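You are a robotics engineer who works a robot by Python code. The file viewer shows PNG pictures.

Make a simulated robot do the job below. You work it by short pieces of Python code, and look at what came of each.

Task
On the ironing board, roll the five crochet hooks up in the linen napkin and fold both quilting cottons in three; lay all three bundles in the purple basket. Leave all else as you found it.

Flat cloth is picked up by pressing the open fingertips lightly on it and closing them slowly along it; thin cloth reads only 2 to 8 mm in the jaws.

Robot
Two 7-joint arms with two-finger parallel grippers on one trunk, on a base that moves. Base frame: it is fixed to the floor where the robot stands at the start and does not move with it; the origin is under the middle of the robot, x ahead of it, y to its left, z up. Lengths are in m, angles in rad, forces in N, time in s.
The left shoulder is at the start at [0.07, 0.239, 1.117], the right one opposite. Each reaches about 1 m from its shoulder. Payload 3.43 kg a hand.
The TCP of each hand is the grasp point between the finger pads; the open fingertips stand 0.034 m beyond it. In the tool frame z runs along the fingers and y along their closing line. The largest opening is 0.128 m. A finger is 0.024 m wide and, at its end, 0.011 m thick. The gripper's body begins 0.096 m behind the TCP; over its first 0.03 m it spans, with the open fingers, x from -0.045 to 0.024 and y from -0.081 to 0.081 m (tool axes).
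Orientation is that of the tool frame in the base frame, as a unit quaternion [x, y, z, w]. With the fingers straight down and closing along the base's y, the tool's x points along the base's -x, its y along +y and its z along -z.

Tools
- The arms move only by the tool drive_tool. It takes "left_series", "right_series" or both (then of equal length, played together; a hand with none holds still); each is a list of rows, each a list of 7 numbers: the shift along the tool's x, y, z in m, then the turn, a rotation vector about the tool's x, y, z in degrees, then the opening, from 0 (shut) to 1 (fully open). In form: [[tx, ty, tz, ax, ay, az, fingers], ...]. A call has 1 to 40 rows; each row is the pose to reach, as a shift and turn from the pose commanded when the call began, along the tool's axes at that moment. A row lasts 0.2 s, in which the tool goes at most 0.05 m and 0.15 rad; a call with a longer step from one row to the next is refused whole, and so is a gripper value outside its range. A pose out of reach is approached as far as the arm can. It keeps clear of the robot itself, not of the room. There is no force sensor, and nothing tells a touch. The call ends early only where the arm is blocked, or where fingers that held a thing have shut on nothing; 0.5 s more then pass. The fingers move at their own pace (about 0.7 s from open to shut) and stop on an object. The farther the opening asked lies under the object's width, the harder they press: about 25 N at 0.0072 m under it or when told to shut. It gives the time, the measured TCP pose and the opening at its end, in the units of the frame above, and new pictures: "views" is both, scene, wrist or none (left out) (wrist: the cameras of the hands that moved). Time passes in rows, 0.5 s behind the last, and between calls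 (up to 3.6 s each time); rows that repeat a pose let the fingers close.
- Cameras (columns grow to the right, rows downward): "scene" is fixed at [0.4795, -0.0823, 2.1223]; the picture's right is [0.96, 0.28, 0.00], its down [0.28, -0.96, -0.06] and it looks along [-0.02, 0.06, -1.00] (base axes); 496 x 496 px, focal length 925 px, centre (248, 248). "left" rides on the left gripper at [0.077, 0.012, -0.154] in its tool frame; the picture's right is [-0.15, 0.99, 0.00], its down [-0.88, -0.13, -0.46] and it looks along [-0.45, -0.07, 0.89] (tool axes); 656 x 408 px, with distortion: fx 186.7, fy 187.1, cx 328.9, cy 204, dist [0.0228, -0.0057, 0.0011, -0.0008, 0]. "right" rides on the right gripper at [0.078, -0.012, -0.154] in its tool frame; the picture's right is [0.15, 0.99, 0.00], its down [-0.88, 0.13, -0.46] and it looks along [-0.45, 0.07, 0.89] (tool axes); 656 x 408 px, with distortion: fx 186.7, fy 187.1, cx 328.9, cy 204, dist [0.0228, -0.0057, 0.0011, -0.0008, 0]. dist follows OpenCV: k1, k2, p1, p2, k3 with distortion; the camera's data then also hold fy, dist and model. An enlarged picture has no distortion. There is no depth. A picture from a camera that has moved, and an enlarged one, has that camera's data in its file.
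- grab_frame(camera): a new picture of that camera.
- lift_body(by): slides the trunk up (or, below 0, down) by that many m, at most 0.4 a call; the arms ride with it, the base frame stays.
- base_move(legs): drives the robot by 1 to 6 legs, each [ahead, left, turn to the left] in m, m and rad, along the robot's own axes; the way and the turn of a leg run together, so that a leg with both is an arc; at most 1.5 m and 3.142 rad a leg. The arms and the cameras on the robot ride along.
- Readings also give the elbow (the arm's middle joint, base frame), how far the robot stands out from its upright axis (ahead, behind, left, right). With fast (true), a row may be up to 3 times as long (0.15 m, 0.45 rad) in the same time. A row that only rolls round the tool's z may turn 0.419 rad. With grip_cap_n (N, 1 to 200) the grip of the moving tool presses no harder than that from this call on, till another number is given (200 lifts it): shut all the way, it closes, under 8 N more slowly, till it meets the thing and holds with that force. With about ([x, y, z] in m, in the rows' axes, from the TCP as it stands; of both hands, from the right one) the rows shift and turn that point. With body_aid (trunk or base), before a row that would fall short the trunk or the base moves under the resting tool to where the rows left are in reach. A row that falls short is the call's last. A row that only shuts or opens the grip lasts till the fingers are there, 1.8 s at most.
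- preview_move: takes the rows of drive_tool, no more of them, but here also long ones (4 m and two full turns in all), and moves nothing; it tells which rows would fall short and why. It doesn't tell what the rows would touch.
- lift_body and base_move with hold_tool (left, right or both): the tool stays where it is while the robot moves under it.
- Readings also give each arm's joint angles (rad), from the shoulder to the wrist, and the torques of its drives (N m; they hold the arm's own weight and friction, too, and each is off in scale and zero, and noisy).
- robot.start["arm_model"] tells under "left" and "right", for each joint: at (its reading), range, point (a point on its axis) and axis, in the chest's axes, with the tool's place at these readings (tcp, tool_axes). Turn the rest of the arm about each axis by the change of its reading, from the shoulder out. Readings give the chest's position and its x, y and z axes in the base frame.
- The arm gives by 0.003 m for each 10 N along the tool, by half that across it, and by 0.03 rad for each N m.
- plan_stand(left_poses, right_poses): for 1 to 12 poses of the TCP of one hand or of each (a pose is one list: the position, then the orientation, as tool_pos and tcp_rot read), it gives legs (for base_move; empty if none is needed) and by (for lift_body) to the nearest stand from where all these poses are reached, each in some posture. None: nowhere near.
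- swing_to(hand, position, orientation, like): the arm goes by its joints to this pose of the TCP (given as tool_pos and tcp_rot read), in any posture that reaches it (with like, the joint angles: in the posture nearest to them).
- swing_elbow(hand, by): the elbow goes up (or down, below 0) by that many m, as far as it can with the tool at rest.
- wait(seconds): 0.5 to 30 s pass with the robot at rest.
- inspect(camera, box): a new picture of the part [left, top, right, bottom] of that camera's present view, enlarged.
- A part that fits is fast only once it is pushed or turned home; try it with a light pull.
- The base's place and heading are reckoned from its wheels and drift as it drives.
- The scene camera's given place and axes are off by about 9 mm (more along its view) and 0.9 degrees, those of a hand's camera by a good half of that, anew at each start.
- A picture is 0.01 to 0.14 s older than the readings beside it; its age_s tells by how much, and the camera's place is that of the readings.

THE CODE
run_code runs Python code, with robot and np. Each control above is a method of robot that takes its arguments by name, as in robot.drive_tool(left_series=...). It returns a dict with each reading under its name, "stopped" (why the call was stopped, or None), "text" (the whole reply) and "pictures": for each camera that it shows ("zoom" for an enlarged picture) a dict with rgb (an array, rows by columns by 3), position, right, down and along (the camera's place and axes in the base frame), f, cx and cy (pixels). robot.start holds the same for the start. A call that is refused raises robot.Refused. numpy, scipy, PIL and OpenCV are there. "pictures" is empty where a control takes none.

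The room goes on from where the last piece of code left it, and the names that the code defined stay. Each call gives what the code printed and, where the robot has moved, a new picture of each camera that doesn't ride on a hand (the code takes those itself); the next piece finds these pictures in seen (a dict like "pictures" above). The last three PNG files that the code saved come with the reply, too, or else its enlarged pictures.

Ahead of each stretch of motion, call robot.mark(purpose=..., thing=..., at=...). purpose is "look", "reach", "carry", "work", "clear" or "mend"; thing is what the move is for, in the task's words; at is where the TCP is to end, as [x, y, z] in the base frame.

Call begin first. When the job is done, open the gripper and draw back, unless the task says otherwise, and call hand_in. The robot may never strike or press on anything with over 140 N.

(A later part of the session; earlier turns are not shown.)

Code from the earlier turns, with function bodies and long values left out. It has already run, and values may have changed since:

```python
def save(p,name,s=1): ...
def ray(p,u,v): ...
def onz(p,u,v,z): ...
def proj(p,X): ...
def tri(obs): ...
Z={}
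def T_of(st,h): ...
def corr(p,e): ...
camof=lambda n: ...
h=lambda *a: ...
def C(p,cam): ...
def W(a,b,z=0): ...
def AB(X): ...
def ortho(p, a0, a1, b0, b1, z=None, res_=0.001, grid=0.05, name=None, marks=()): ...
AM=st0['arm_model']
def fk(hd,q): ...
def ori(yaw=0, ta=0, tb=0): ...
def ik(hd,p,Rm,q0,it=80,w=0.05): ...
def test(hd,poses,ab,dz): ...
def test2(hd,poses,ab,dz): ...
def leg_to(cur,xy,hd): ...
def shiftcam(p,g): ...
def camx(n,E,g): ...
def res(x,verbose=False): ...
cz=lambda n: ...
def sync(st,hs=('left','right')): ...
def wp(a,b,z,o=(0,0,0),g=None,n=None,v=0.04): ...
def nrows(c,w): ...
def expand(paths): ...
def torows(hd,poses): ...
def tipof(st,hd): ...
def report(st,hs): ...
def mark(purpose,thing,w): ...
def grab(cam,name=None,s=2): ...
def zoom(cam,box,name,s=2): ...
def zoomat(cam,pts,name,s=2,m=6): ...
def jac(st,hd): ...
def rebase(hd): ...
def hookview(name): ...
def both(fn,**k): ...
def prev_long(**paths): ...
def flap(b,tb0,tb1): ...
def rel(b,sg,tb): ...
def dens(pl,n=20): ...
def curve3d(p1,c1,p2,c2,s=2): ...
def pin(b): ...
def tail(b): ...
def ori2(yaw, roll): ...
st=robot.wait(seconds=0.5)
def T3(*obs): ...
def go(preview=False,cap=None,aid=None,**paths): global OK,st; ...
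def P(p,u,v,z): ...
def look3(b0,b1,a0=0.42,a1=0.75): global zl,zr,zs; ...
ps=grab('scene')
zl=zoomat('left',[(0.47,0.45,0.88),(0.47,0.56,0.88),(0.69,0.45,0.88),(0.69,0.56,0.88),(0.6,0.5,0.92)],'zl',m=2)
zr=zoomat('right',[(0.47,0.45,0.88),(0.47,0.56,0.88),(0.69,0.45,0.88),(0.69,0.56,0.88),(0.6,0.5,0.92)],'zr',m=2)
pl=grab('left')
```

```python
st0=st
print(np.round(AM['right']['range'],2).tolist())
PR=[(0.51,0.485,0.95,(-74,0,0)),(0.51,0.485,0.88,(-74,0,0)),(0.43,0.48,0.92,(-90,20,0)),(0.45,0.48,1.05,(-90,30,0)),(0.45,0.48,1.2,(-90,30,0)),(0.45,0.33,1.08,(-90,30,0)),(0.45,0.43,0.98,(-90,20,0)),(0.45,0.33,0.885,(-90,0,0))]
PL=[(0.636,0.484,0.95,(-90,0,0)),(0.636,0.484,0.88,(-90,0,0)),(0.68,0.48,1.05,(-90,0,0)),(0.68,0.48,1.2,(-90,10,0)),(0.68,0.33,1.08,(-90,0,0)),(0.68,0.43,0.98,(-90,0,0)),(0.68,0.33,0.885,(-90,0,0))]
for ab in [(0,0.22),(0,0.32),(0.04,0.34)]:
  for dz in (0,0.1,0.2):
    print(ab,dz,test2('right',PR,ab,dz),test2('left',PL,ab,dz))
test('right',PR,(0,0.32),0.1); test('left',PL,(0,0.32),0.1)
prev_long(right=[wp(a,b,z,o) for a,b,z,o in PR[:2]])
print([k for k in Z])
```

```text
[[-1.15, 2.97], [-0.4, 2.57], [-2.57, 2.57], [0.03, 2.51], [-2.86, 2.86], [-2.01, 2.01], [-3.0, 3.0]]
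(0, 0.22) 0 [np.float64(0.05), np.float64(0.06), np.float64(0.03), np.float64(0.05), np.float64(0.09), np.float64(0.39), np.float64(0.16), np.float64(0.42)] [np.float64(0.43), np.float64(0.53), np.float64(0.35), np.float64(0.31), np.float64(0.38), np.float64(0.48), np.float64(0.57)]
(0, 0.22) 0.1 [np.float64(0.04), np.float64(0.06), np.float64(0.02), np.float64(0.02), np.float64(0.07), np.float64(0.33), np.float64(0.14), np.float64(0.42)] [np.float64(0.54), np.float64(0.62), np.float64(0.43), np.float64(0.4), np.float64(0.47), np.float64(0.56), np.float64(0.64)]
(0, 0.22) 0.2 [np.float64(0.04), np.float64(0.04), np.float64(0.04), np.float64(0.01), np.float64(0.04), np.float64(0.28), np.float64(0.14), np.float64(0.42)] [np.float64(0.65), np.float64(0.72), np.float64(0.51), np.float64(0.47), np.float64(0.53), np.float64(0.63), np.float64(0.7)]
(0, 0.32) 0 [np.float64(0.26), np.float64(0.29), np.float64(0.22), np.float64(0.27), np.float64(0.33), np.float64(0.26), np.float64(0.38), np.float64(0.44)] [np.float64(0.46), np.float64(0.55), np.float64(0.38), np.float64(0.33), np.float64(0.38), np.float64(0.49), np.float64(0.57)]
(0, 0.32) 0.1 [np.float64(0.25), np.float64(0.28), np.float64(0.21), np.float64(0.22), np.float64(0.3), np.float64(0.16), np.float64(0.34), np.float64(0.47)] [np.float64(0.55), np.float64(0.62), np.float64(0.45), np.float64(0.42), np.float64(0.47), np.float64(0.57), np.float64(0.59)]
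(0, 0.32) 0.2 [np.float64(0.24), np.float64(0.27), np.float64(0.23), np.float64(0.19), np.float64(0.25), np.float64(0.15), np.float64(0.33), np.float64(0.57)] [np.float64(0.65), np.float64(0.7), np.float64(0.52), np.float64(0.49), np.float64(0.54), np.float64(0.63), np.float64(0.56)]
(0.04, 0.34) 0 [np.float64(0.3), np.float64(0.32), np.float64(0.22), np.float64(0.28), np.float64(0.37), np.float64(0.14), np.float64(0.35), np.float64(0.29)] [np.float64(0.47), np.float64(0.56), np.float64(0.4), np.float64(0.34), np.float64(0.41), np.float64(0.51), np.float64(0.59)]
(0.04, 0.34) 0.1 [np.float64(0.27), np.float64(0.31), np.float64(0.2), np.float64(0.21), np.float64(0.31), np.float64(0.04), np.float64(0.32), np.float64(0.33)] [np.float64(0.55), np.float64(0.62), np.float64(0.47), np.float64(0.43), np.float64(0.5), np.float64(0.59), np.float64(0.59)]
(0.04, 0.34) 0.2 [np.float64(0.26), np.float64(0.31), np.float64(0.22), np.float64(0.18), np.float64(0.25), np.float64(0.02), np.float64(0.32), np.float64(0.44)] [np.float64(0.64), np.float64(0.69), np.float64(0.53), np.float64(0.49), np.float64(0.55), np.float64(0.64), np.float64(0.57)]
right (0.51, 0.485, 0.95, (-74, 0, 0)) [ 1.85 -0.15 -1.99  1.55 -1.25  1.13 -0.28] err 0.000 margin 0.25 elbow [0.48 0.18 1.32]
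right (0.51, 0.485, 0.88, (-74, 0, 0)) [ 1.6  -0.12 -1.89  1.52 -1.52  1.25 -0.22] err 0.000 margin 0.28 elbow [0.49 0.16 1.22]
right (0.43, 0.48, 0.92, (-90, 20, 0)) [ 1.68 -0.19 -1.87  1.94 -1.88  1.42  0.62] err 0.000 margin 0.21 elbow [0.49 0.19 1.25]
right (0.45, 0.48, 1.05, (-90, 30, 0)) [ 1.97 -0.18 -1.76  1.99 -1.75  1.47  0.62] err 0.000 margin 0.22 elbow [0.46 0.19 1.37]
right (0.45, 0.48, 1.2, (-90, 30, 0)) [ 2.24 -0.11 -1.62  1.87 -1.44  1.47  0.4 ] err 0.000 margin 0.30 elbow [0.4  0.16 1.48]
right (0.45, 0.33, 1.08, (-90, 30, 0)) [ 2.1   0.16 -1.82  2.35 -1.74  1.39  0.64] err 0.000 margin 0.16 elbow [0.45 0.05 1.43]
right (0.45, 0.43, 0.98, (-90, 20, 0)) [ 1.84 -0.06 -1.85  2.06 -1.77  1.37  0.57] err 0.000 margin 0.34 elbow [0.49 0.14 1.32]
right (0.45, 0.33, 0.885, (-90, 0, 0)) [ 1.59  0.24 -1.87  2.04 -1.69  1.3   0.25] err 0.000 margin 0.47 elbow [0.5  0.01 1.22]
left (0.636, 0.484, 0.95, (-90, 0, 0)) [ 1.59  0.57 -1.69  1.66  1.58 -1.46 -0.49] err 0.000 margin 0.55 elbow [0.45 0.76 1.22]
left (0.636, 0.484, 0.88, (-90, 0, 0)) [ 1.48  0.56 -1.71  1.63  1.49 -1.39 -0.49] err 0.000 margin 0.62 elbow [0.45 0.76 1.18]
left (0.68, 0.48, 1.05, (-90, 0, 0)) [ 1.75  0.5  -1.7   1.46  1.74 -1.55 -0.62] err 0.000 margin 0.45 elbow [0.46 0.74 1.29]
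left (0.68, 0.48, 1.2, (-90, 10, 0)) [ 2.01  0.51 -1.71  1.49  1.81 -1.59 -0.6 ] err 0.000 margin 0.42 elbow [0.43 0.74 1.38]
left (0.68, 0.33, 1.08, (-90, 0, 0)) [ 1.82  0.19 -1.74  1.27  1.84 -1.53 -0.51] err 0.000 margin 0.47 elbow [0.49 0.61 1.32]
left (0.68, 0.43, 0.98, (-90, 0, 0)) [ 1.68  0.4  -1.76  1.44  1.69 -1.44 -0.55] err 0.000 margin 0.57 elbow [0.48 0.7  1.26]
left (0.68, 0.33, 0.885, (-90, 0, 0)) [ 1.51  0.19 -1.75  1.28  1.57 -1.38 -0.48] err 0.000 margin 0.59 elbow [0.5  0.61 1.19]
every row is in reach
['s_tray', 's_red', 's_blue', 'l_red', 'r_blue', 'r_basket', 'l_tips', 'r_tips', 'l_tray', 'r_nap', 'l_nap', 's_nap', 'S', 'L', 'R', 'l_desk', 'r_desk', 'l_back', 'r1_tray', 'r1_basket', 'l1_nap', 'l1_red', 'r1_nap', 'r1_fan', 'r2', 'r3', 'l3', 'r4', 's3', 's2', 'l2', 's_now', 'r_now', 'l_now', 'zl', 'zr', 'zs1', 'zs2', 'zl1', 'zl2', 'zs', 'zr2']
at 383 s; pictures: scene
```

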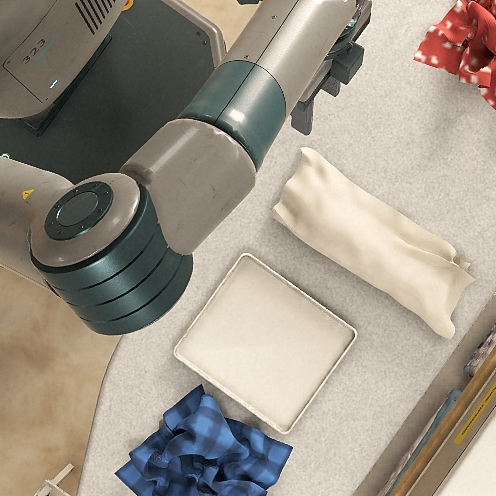

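```python
save(Z['l_desk'],'a.png',2); pl=grab('left','L'); pr=grab('right','R')
print(AB(np.array(Z['l_desk']['position'])))
```

```text
[0.4281 0.4647 1.1961]
at 383 s; pictures: a.png, L.png, R.png
```

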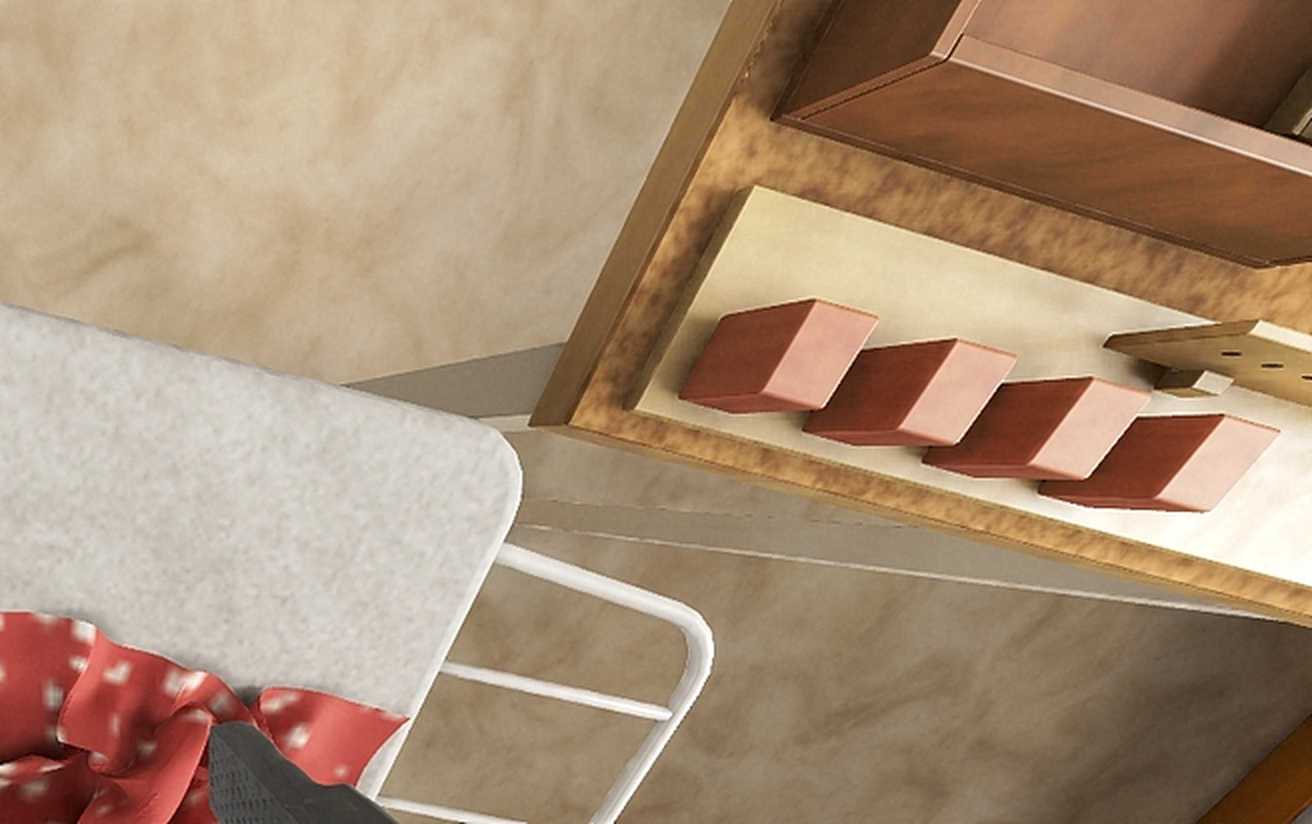

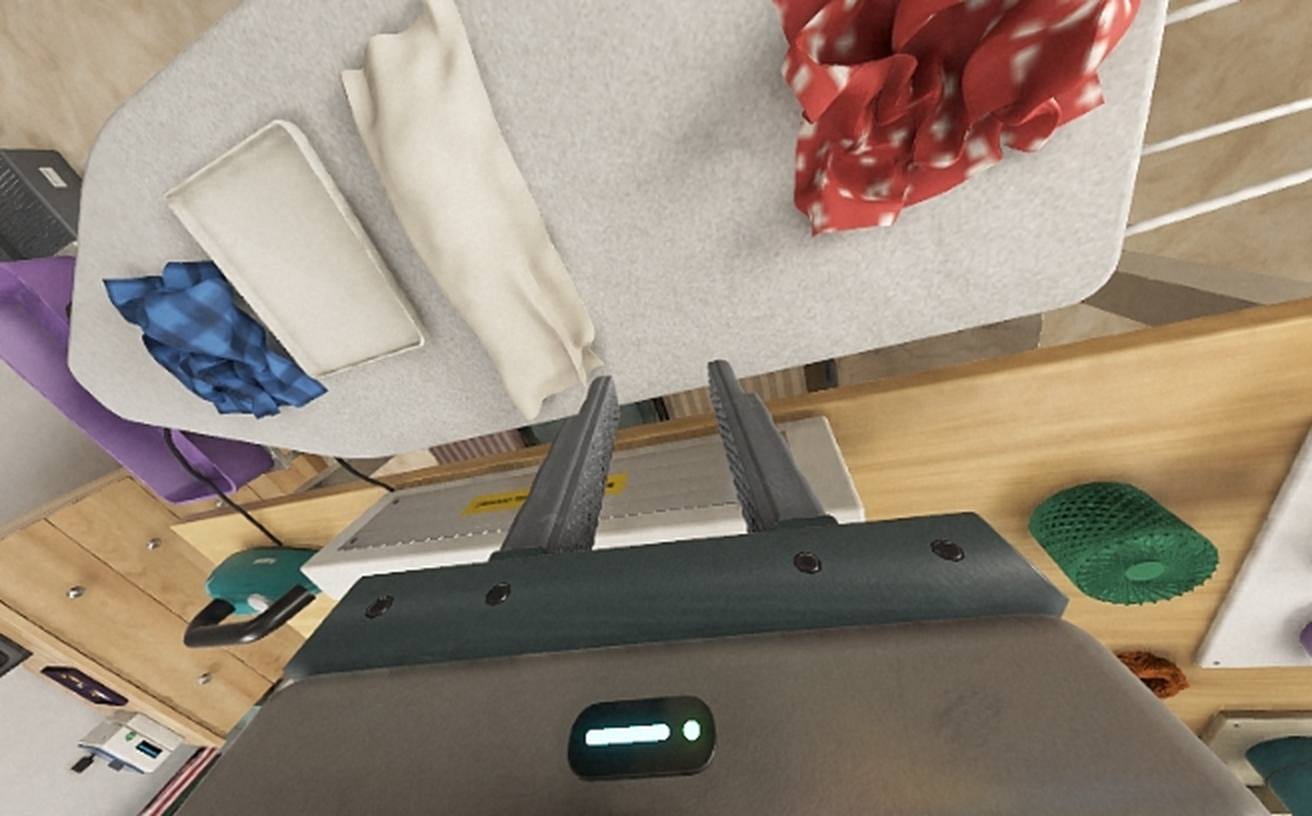

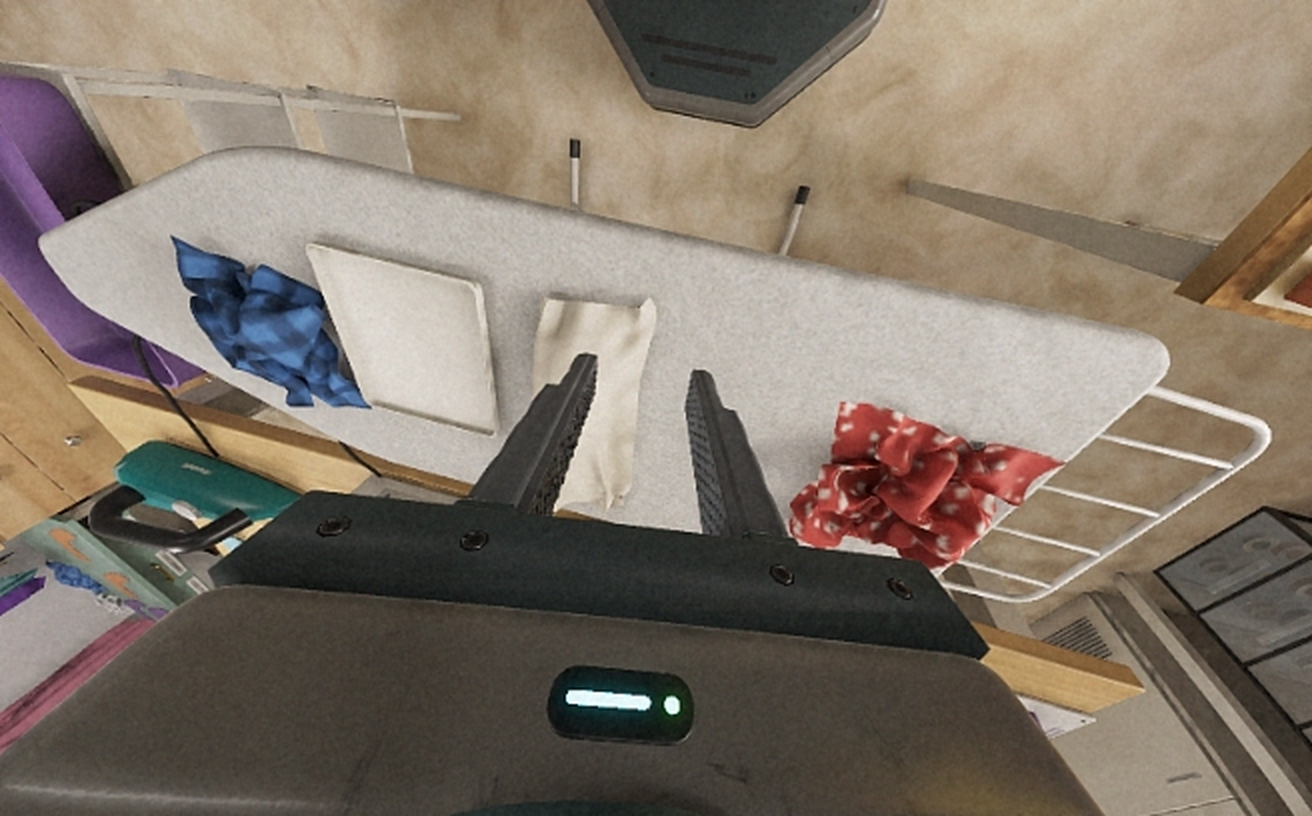

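```python
w=wp(0.636,0.484,0.881,(-90,0,0))
mark('reach','red quilting cotton',w)
st=robot.base_move(legs=[[0,0.10,0]]); sync(st); print(st['stopped'],st['robot x, y, heading'],tipof(st,'left'),tipof(st,'right'))
L=[wp(0.645,0.484,0.95,(-90,0,0),g=0.048)]
R_=[wp(0.42,0.47,0.97,(-76,10,0),g=0.040)]
go(left=L,right=R_)
zl=zoomat('left',[(0.56,0.45,0.88),(0.56,0.55,0.88),(0.69,0.45,0.88),(0.69,0.55,0.88),(0.645,0.484,0.95)],'zl',m=2)
zr=zoomat('right',[(0.46,0.44,0.88),(0.46,0.55,0.88),(0.67,0.44,0.88),(0.67,0.55,0.88),(0.6,0.5,0.92)],'zr',m=2)
```

```text
None [0.1172, 0.3003, -0.366] [0.6802 0.4779 1.0207] [0.4198 0.4083 1.0203]
left tip [0.645  0.4845 0.9497] err [-0.0337  0.5044 -0.3   ] mm rot [-0.  0.  0.] gap 0.0474 
   q [1.738, 0.569, -1.543, 1.616, 1.712, -1.681, -0.51] tau [25.95, -1.92, 7.11, 0.37, 0.24, 0.0, -0.01]
right tip [0.4201 0.4706 0.9698] err [ 0.1087  0.7016 -0.1835] mm rot [-0.2  0.1  0.2] gap 0.0408 
   q [2.531, -0.237, -2.065, 1.895, -0.834, 0.831, -0.195] tau [18.29, 11.27, 5.94, -7.02, 0.03, 0.17, 0.12]
stopped None clock 387.4 chest z 1.1167
at 387 s; pictures: scene, zl.png, zr.png
```

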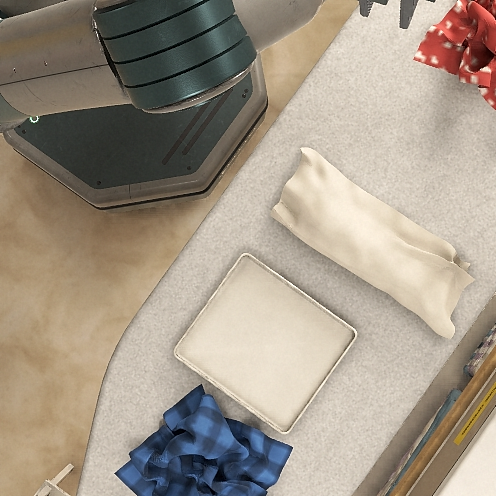

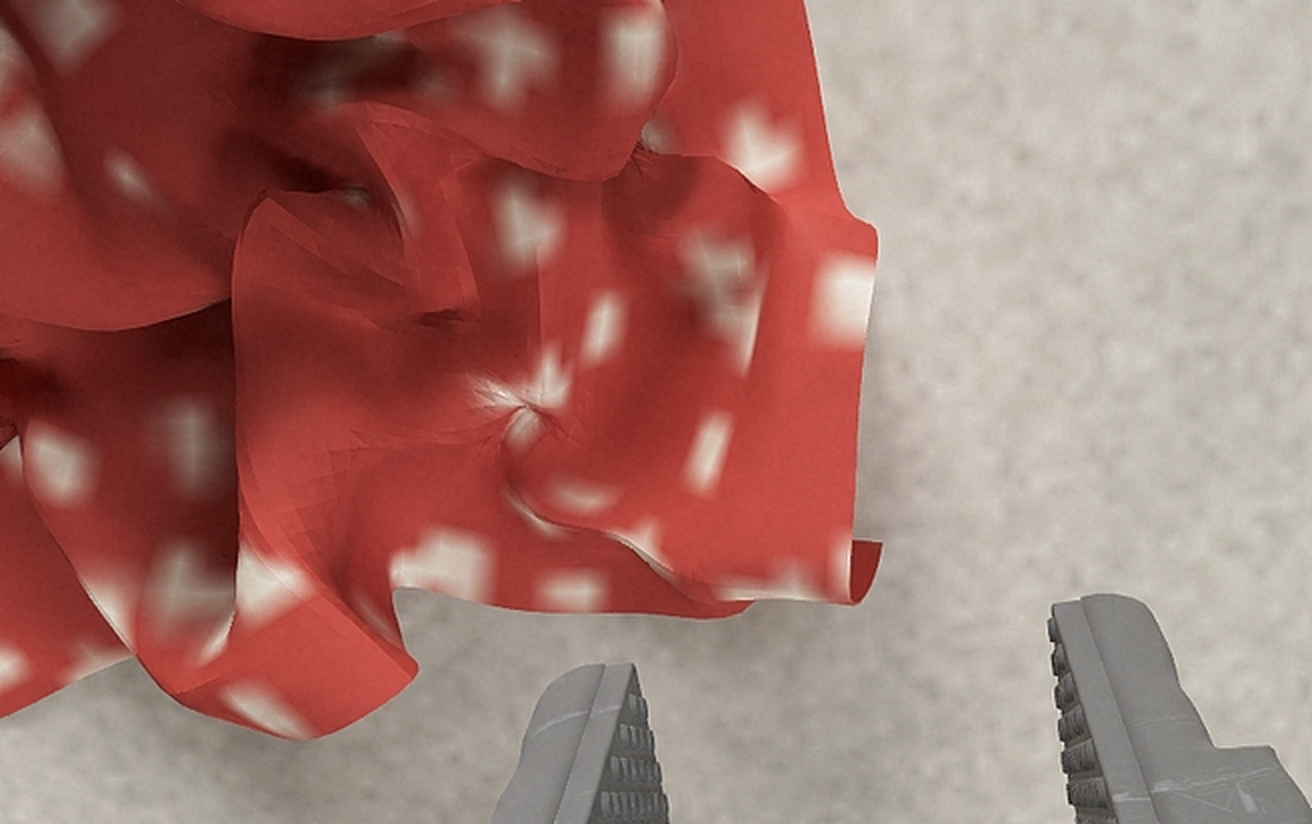

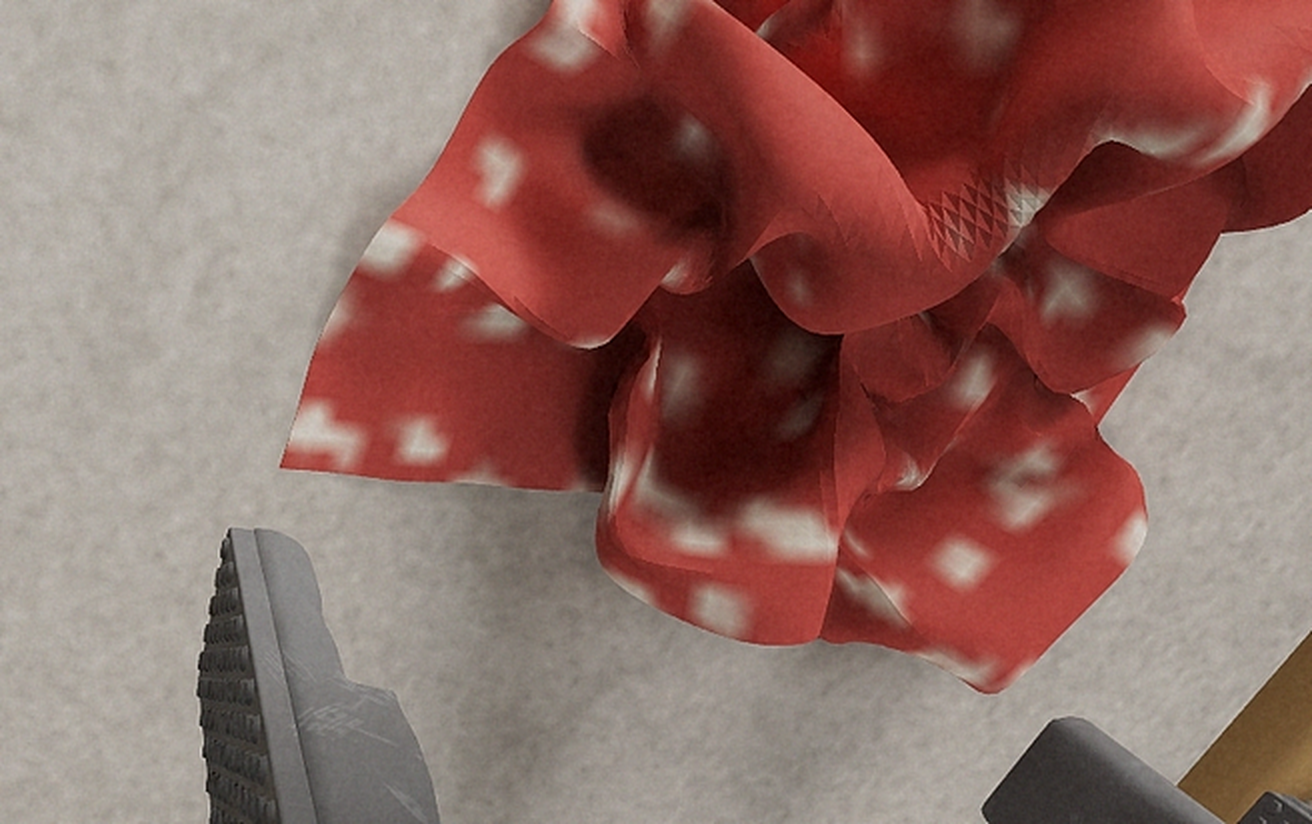

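```python
print('v1',T3((zl,858,603),(zr,995,692)))
print('ruffle tip',T3((zl,415,675),(zr,820,638)),T3((zl,310,738),(zr,820,638)))
print('dot',T3((zl,710,455),(zr,958,562)),T3((zl,720,280),(zr,1025,485)),T3((zl,840,295),(zr,1130,538)))
print('v0',P(zl,883,542,0.879),'v2',P(zl,735,618,0.879),P(zl,400,588,0.879))
print('NR',P(zr,280,467,0.879),P(zr,600,492,0.879),P(zr,325,335,0.879))
ps=grab('scene'); print(P(ps,2*414,2*59,0.879))
```

```text
v1 (array([0.6465, 0.4829, 0.9036]), [0.0004, 0.0004])
ruffle tip (array([0.5854, 0.485 , 0.9158]), [0.0005, 0.0005]) (array([0.5739, 0.486 , 0.9291]), [0.002, 0.002])
dot (array([0.6281, 0.5036, 0.8912]), [0.0003, 0.0003]) (array([0.6337, 0.5249, 0.8877]), [0.0015, 0.0015]) (array([0.6503, 0.5241, 0.9029]), [0.0006, 0.0006])
v0 [0.6506 0.4827 0.879 ] v2 [0.6258 0.4738 0.879 ] [0.5749 0.4865 0.879 ]
NR [0.4811 0.4696 0.879 ] [0.5489 0.4877 0.879 ] [0.4774 0.4969 0.879 ]
[0.4834 0.4722 0.879 ]
at 387 s; pictures: none, as the robot has not moved
```

```python
o=(-90,0,0)
L=[wp(0.643,0.481,0.905,o,g=0.044,n=2),wp(0.643,0.481,0.882,o,g=0.044,n=2),wp(0.643,0.481,0.882,o,g=0.0,n=6),wp(0.643,0.481,0.882,o,g=0.0,n=1)]
mark('reach','red quilting cotton',L[-1])
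go(left=L,cap=200)
if OK and st['left_finger_gap']>0.001:
    o2=(-74,0,0)
    L=[wp(0.675,0.481,0.905,(-90,-15,0),g=0,n=4),wp(0.680,0.481,0.908,(-90,-20,0),g=0,n=3)]
    R_=[wp(0.47,0.478,0.95,(-74,4,0),g=0.042,n=4),wp(0.508,0.484,0.915,o2,g=0.042,n=3)]
    mark('reach','red quilting cotton',wp(0.508,0.484,0.879,o2))
    go(left=L,right=R_)
zl=zoomat('left',[(0.50,0.45,0.88),(0.50,0.57,0.88),(0.71,0.45,0.88),(0.71,0.57,0.88)],'zl',m=2)
zr=zoomat('right',[(0.46,0.44,0.88),(0.46,0.55,0.88),(0.60,0.44,0.88),(0.60,0.55,0.88),(0.6,0.5,0.92)],'zr',m=2)
```

```text
left tip [0.6425 0.4821 0.8822] err [-0.4513  1.1116  0.2   ] mm rot [-0.1  0.1 -0.1] gap 0.0094 
   q [1.656, 0.578, -1.595, 1.653, 1.642, -1.587, -0.492] tau [25.72, -0.54, 6.88, 0.33, 0.22, 0.01, -0.02]
stopped None clock 390.5 chest z 1.1155
left tip [0.6796 0.4819 0.9077] err [-0.157   0.955  -0.3495] mm rot [0.1 0.3 0. ] gap 0.0092 
   q [1.648, 0.346, -1.587, 1.033, 1.857, -1.883, -0.838] tau [29.73, -1.53, 5.68, 1.11, 0.46, -0.22, 0.14]
right tip [0.5078 0.4845 0.9147] err [-0.2647  0.5738 -0.3   ] mm rot [-0.1 -0.1 -0.1] gap 0.0408 
   q [2.183, -0.209, -2.105, 1.555, -0.852, 1.035, -0.466] tau [23.84, 7.37, 7.83, -7.03, 0.17, 0.34, 0.08]
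stopped None clock 392.6 chest z 1.1163
at 393 s; pictures: scene, zl.png, zr.png
```

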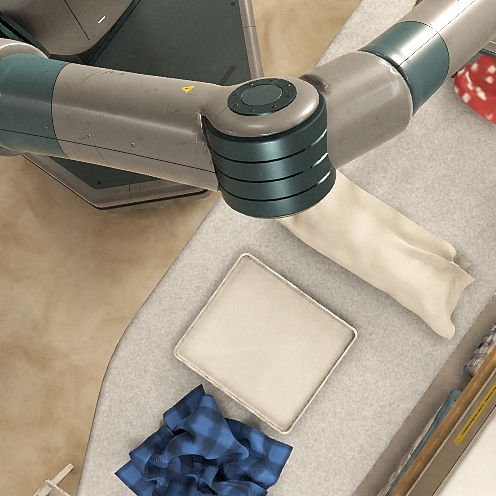

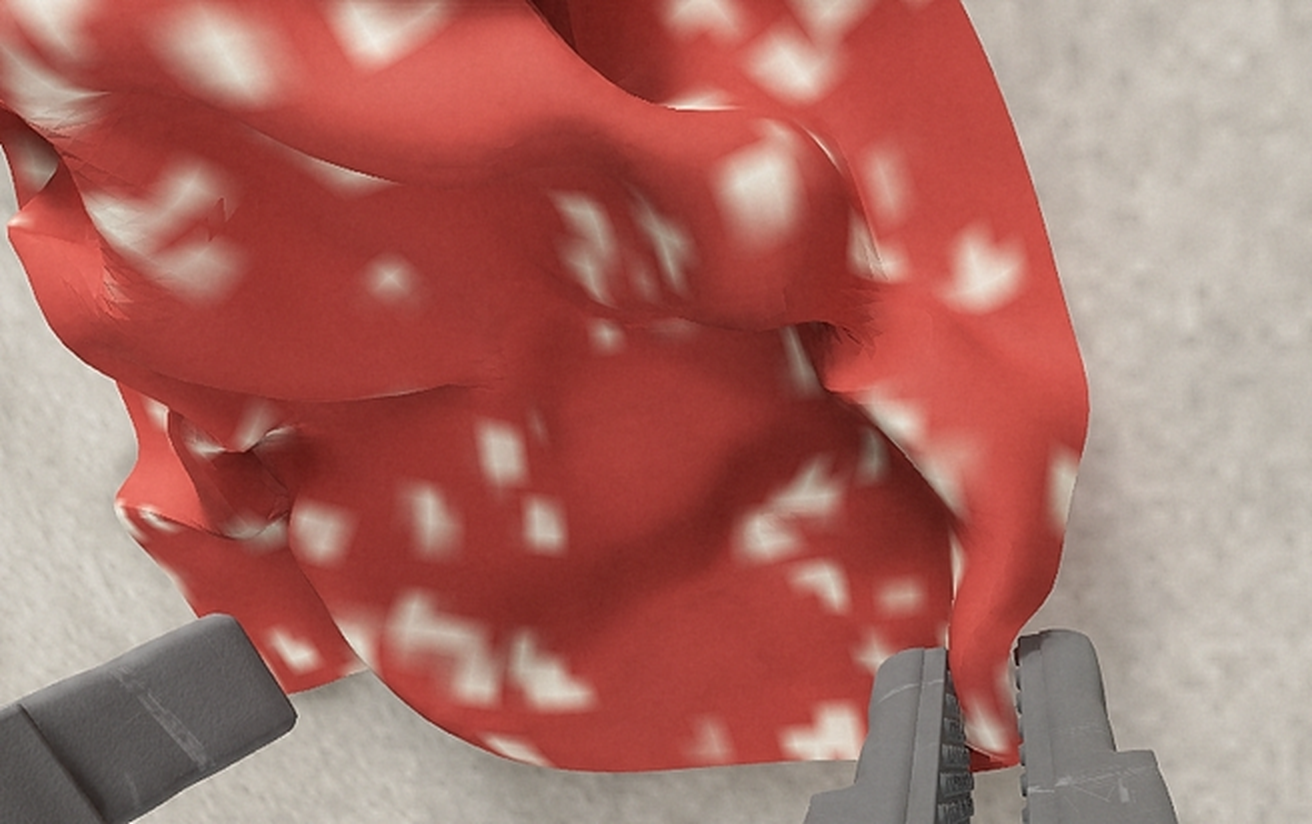

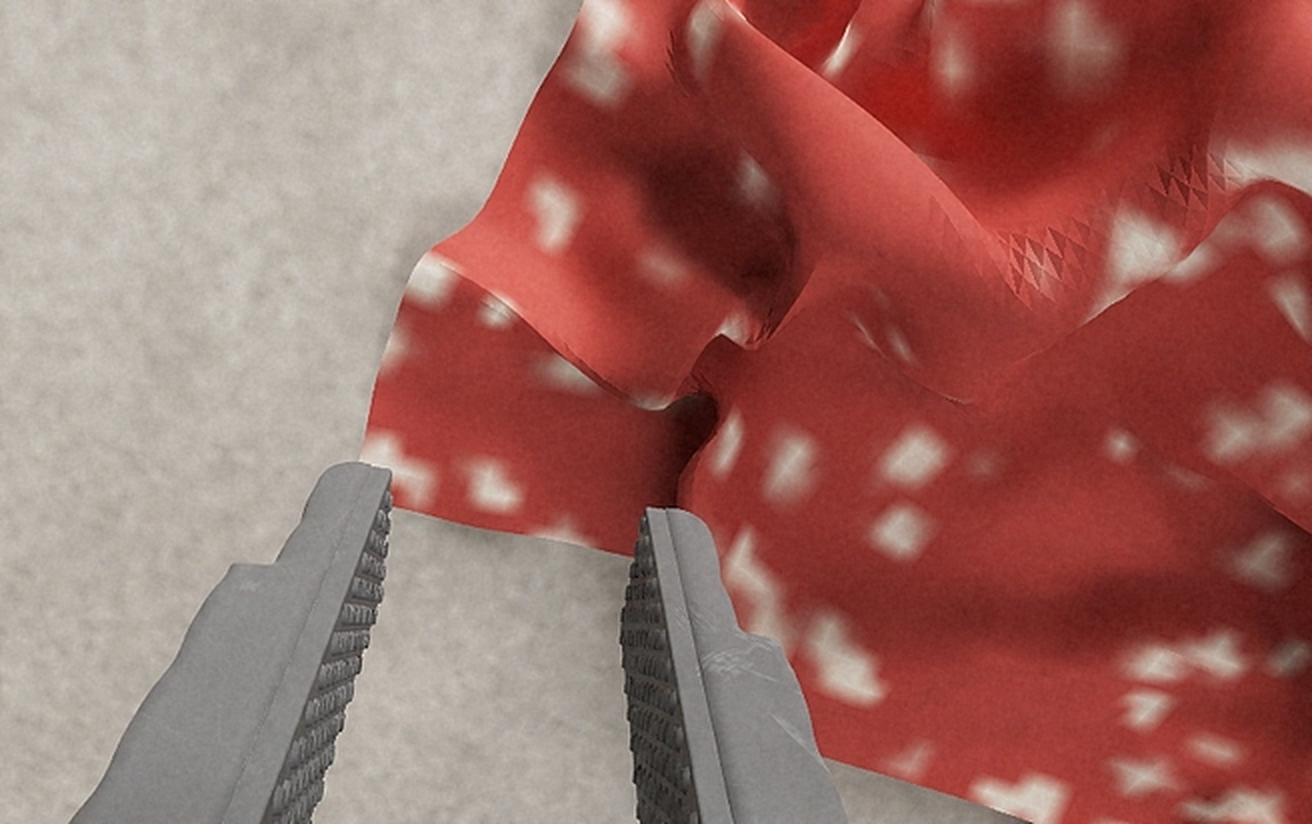

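```python
print([P(zr,*q,0.879) for q in [(365,445),(375,380),(395,505),(630,555),(357,497),(680,490)]])
print(T3((zl,350,645),(zr,745,570)),T3((zl,295,650),(zr,495,485)),T3((zl,320,535),(zr,790,465)))
```

```text
[array([0.4794, 0.4785, 0.879 ]), array([0.4767, 0.4911, 0.879 ]), array([0.4891, 0.4695, 0.879 ]), array([0.5355, 0.4793, 0.879 ]), array([0.4817, 0.468 , 0.879 ]), array([0.5383, 0.4957, 0.879 ])]
(array([0.5501, 0.4926, 0.9029]), [0.0013, 0.0013]) (array([0.5052, 0.4809, 0.8793]), [0.0007, 0.0007]) (array([0.5487, 0.5127, 0.8991]), [0.001, 0.001])
at 393 s; pictures: none, as the robot has not moved
```

```python
o2=(-78,0,0); d=np.array([np.cos(np.radians(12)),np.sin(np.radians(12))]); c0=np.array([0.5075,0.4785]); c1=c0+d*0.019
R_=[wp(*c0,0.890,o2,g=0.042,n=2),wp(*c0,0.8787,o2,g=0.042,n=3),wp(*c1,0.8787,o2,g=0.0,n=7),wp(*c1,0.8787,o2,g=0.0,n=1),wp(*c1,0.895,o2,g=0.0,n=2)]
go(right=R_,cap=200)
zl=zoomat('left',[(0.48,0.45,0.88),(0.48,0.57,0.88),(0.60,0.45,0.88),(0.60,0.57,0.88)],'zl',m=2)
zr=zoomat('right',[(0.48,0.44,0.88),(0.48,0.55,0.88),(0.60,0.44,0.88),(0.60,0.55,0.88),(0.6,0.5,0.92)],'zr',m=2)
```

```text
right tip [0.5263 0.4831 0.8951] err [0.1505 0.575  0.1   ] mm rot [ 0.1 -0.1  0.1] gap 0.0018 
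   q [2.108, -0.197, -2.098, 1.513, -0.923, 1.056, -0.398] tau [24.43, 5.93, 9.3, -6.47, 0.27, 0.32, 0.02]
stopped None clock 396.4 chest z 1.117
at 396 s; pictures: scene, zl.png, zr.png
```

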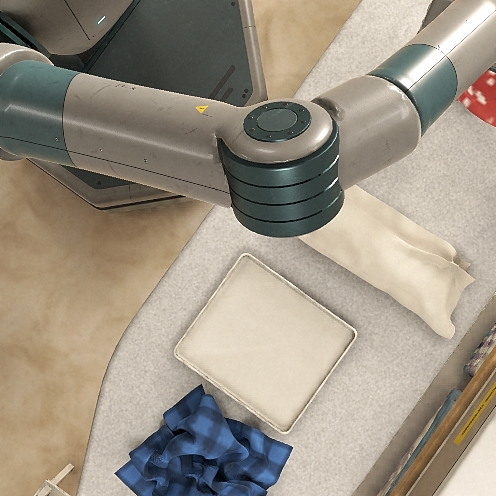

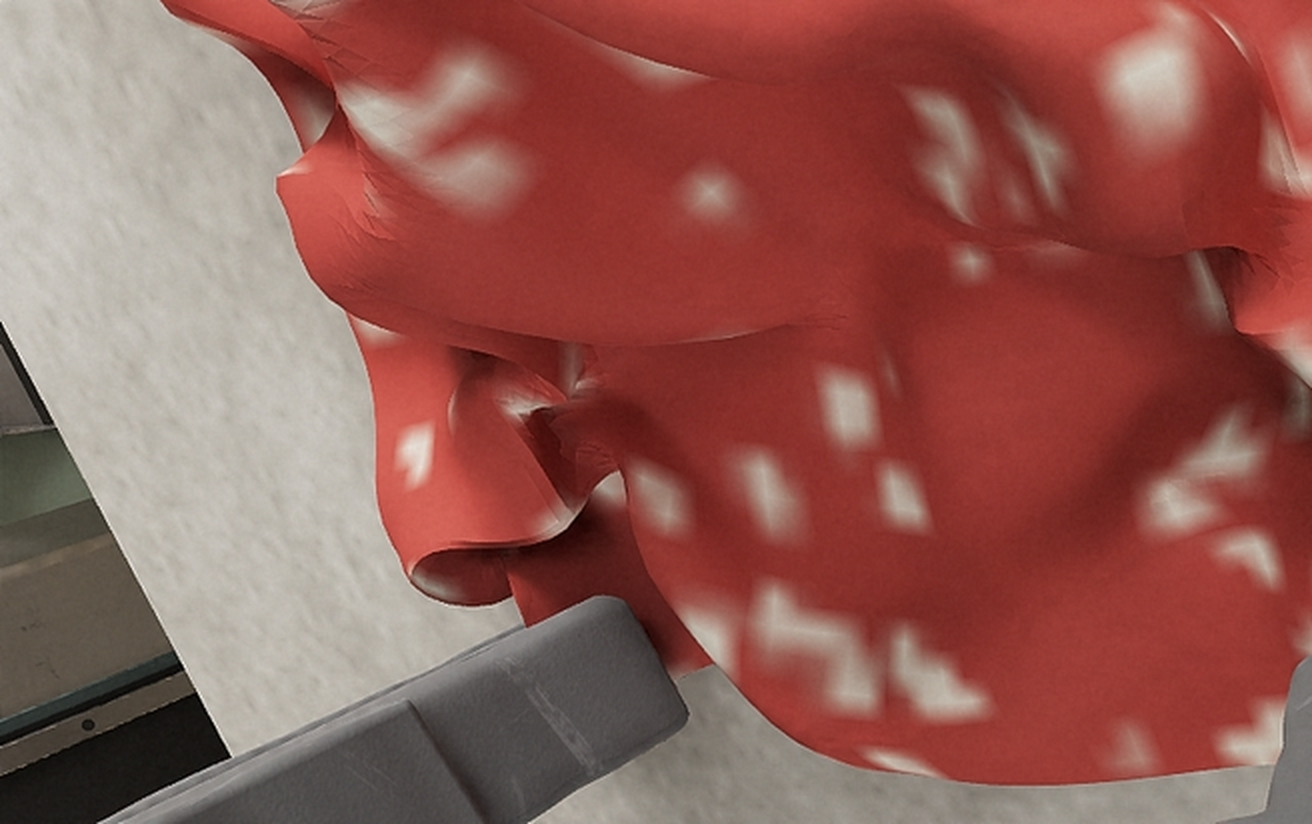

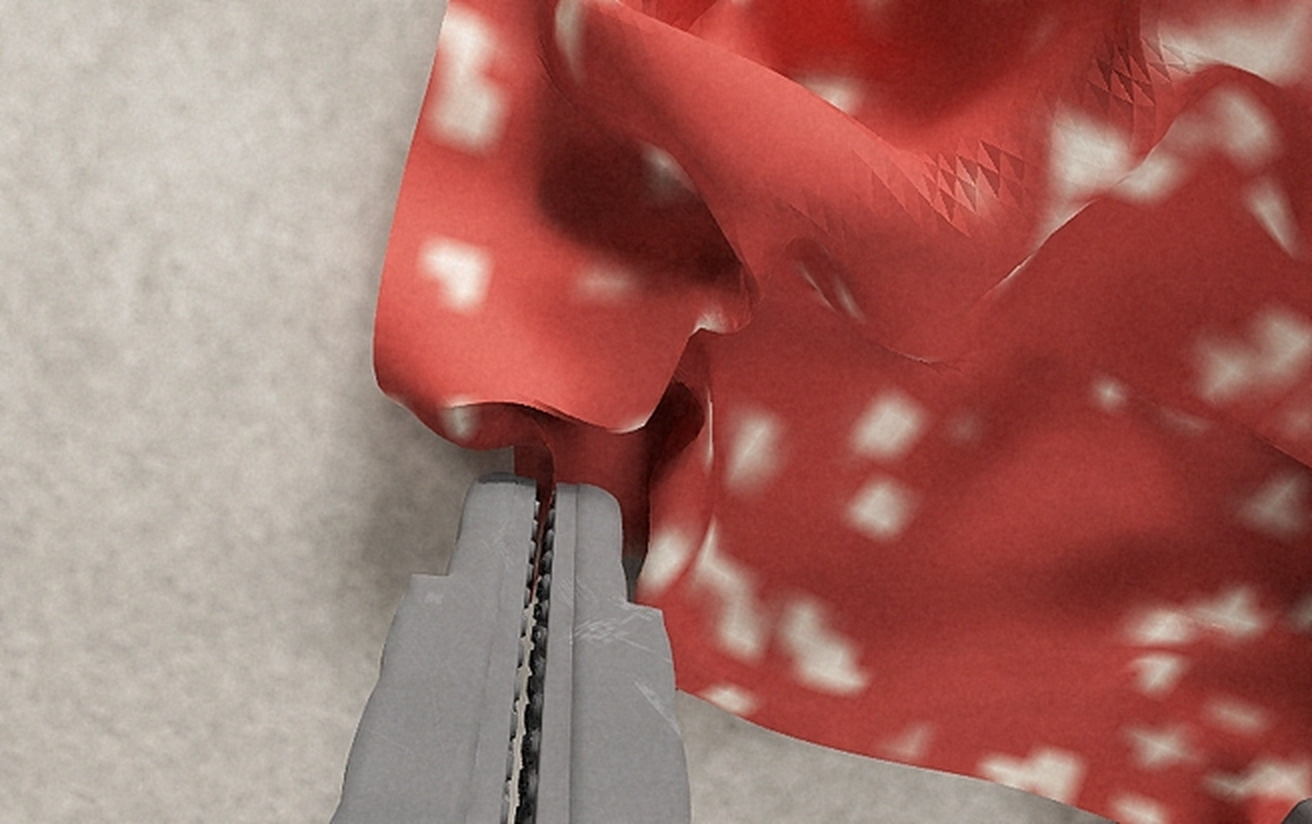

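```python
L=[wp(0.675,0.485,0.95,(-90,-15,0),g=0,n=3),wp(0.672,0.49,1.06,(-90,-5,0),g=0,n=5)]
R_=[wp(0.492,0.485,0.95,(-85,12,0),g=0,n=3),wp(0.477,0.49,1.06,(-90,25,0),g=0,n=5)]
mark('work','red quilting cotton',L[-1])
go(left=L,right=R_)
zl=grab('left','zl'); zr=grab('right','zr')
```

```text
left tip [0.6724 0.4908 1.0594] err [ 0.5096  0.8352 -0.5706] mm rot [-0.   0.3 -0.1] gap 0.0092 
   q [1.918, 0.454, -1.593, 1.272, 1.902, -1.841, -0.709] tau [27.57, -2.13, 5.65, 0.08, 0.28, -0.1, 0.1]
right tip [0.4773 0.4908 1.0596] err [ 0.3759  0.6648 -0.4145] mm rot [ 0.2 -0.   0.3] gap 0.0018 
   q [2.601, -0.208, -1.976, 1.792, -1.028, 0.99, 0.136] tau [17.84, 12.35, 6.29, -8.12, -0.32, 0.35, 0.16]
stopped None clock 398.7 chest z 1.1162
at 401 s; pictures: scene, zl.png, zr.png
```

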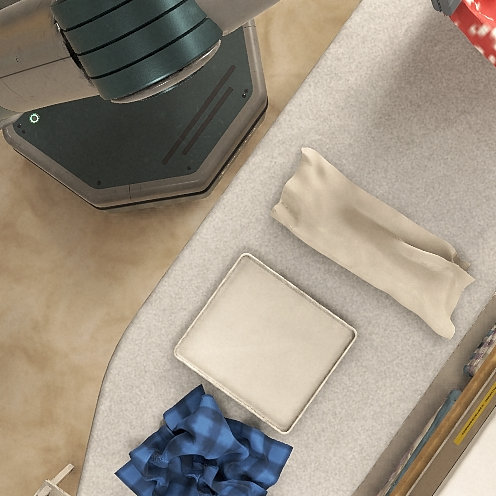

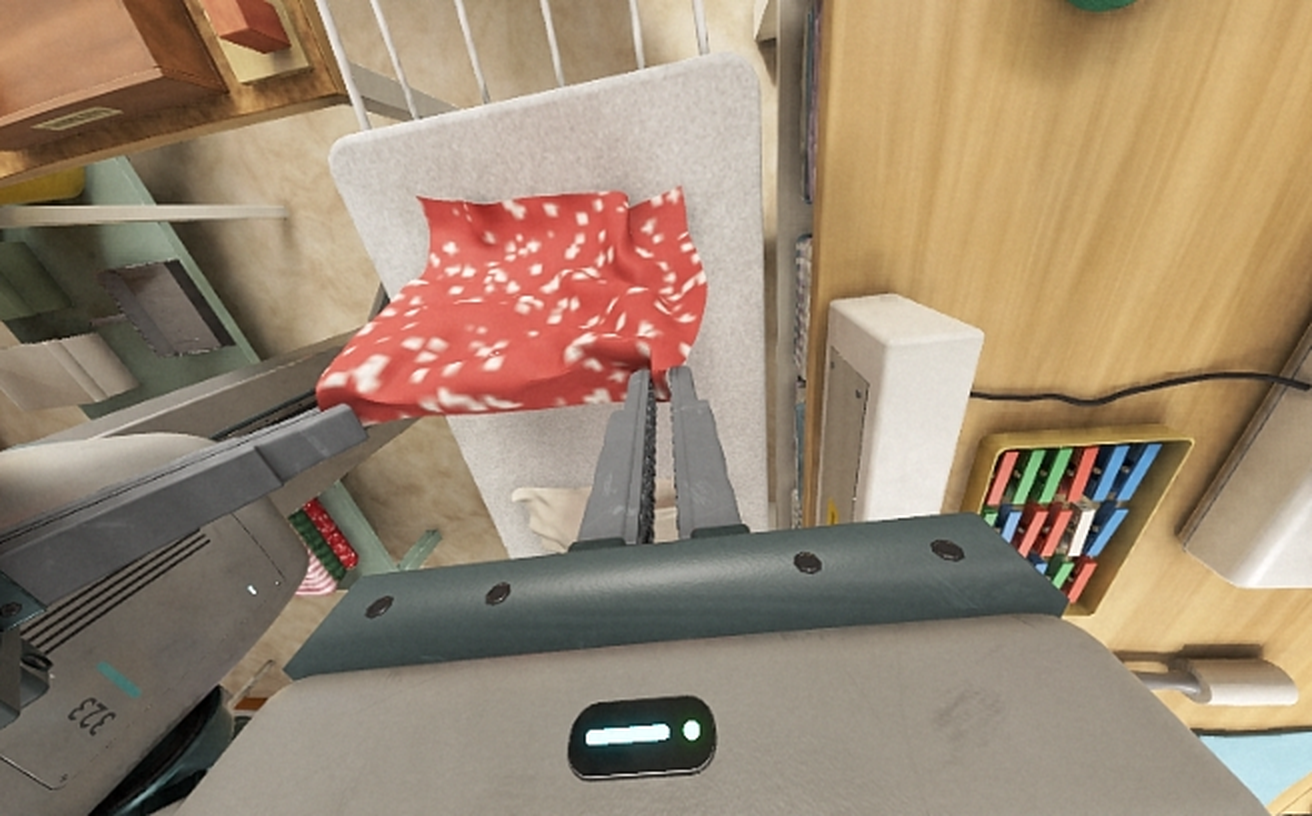

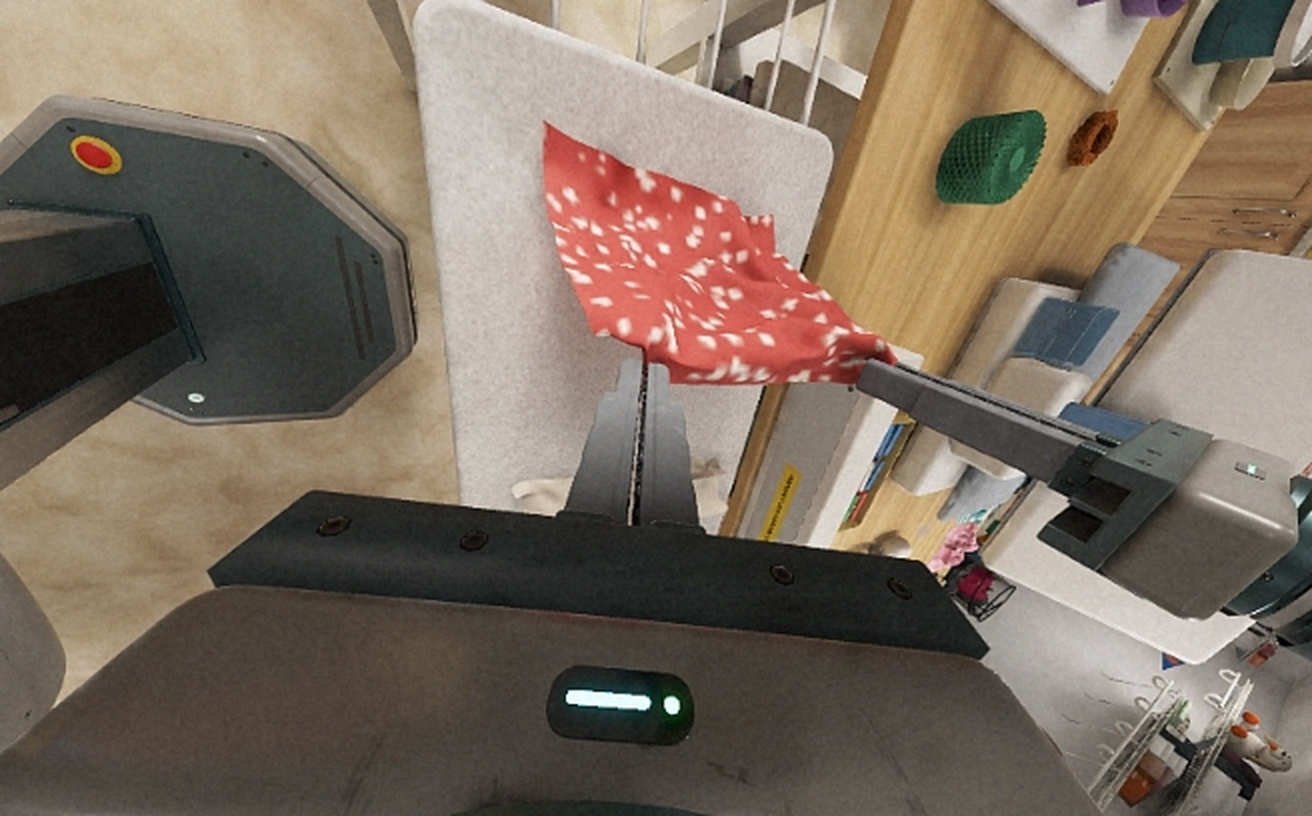

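```python
zl=zoom('left',[150,80,370,225],'zl'); zr=zoom('right',[250,50,470,200],'zr')
```

```text
at 401 s; pictures: zl.png, zr.png
```

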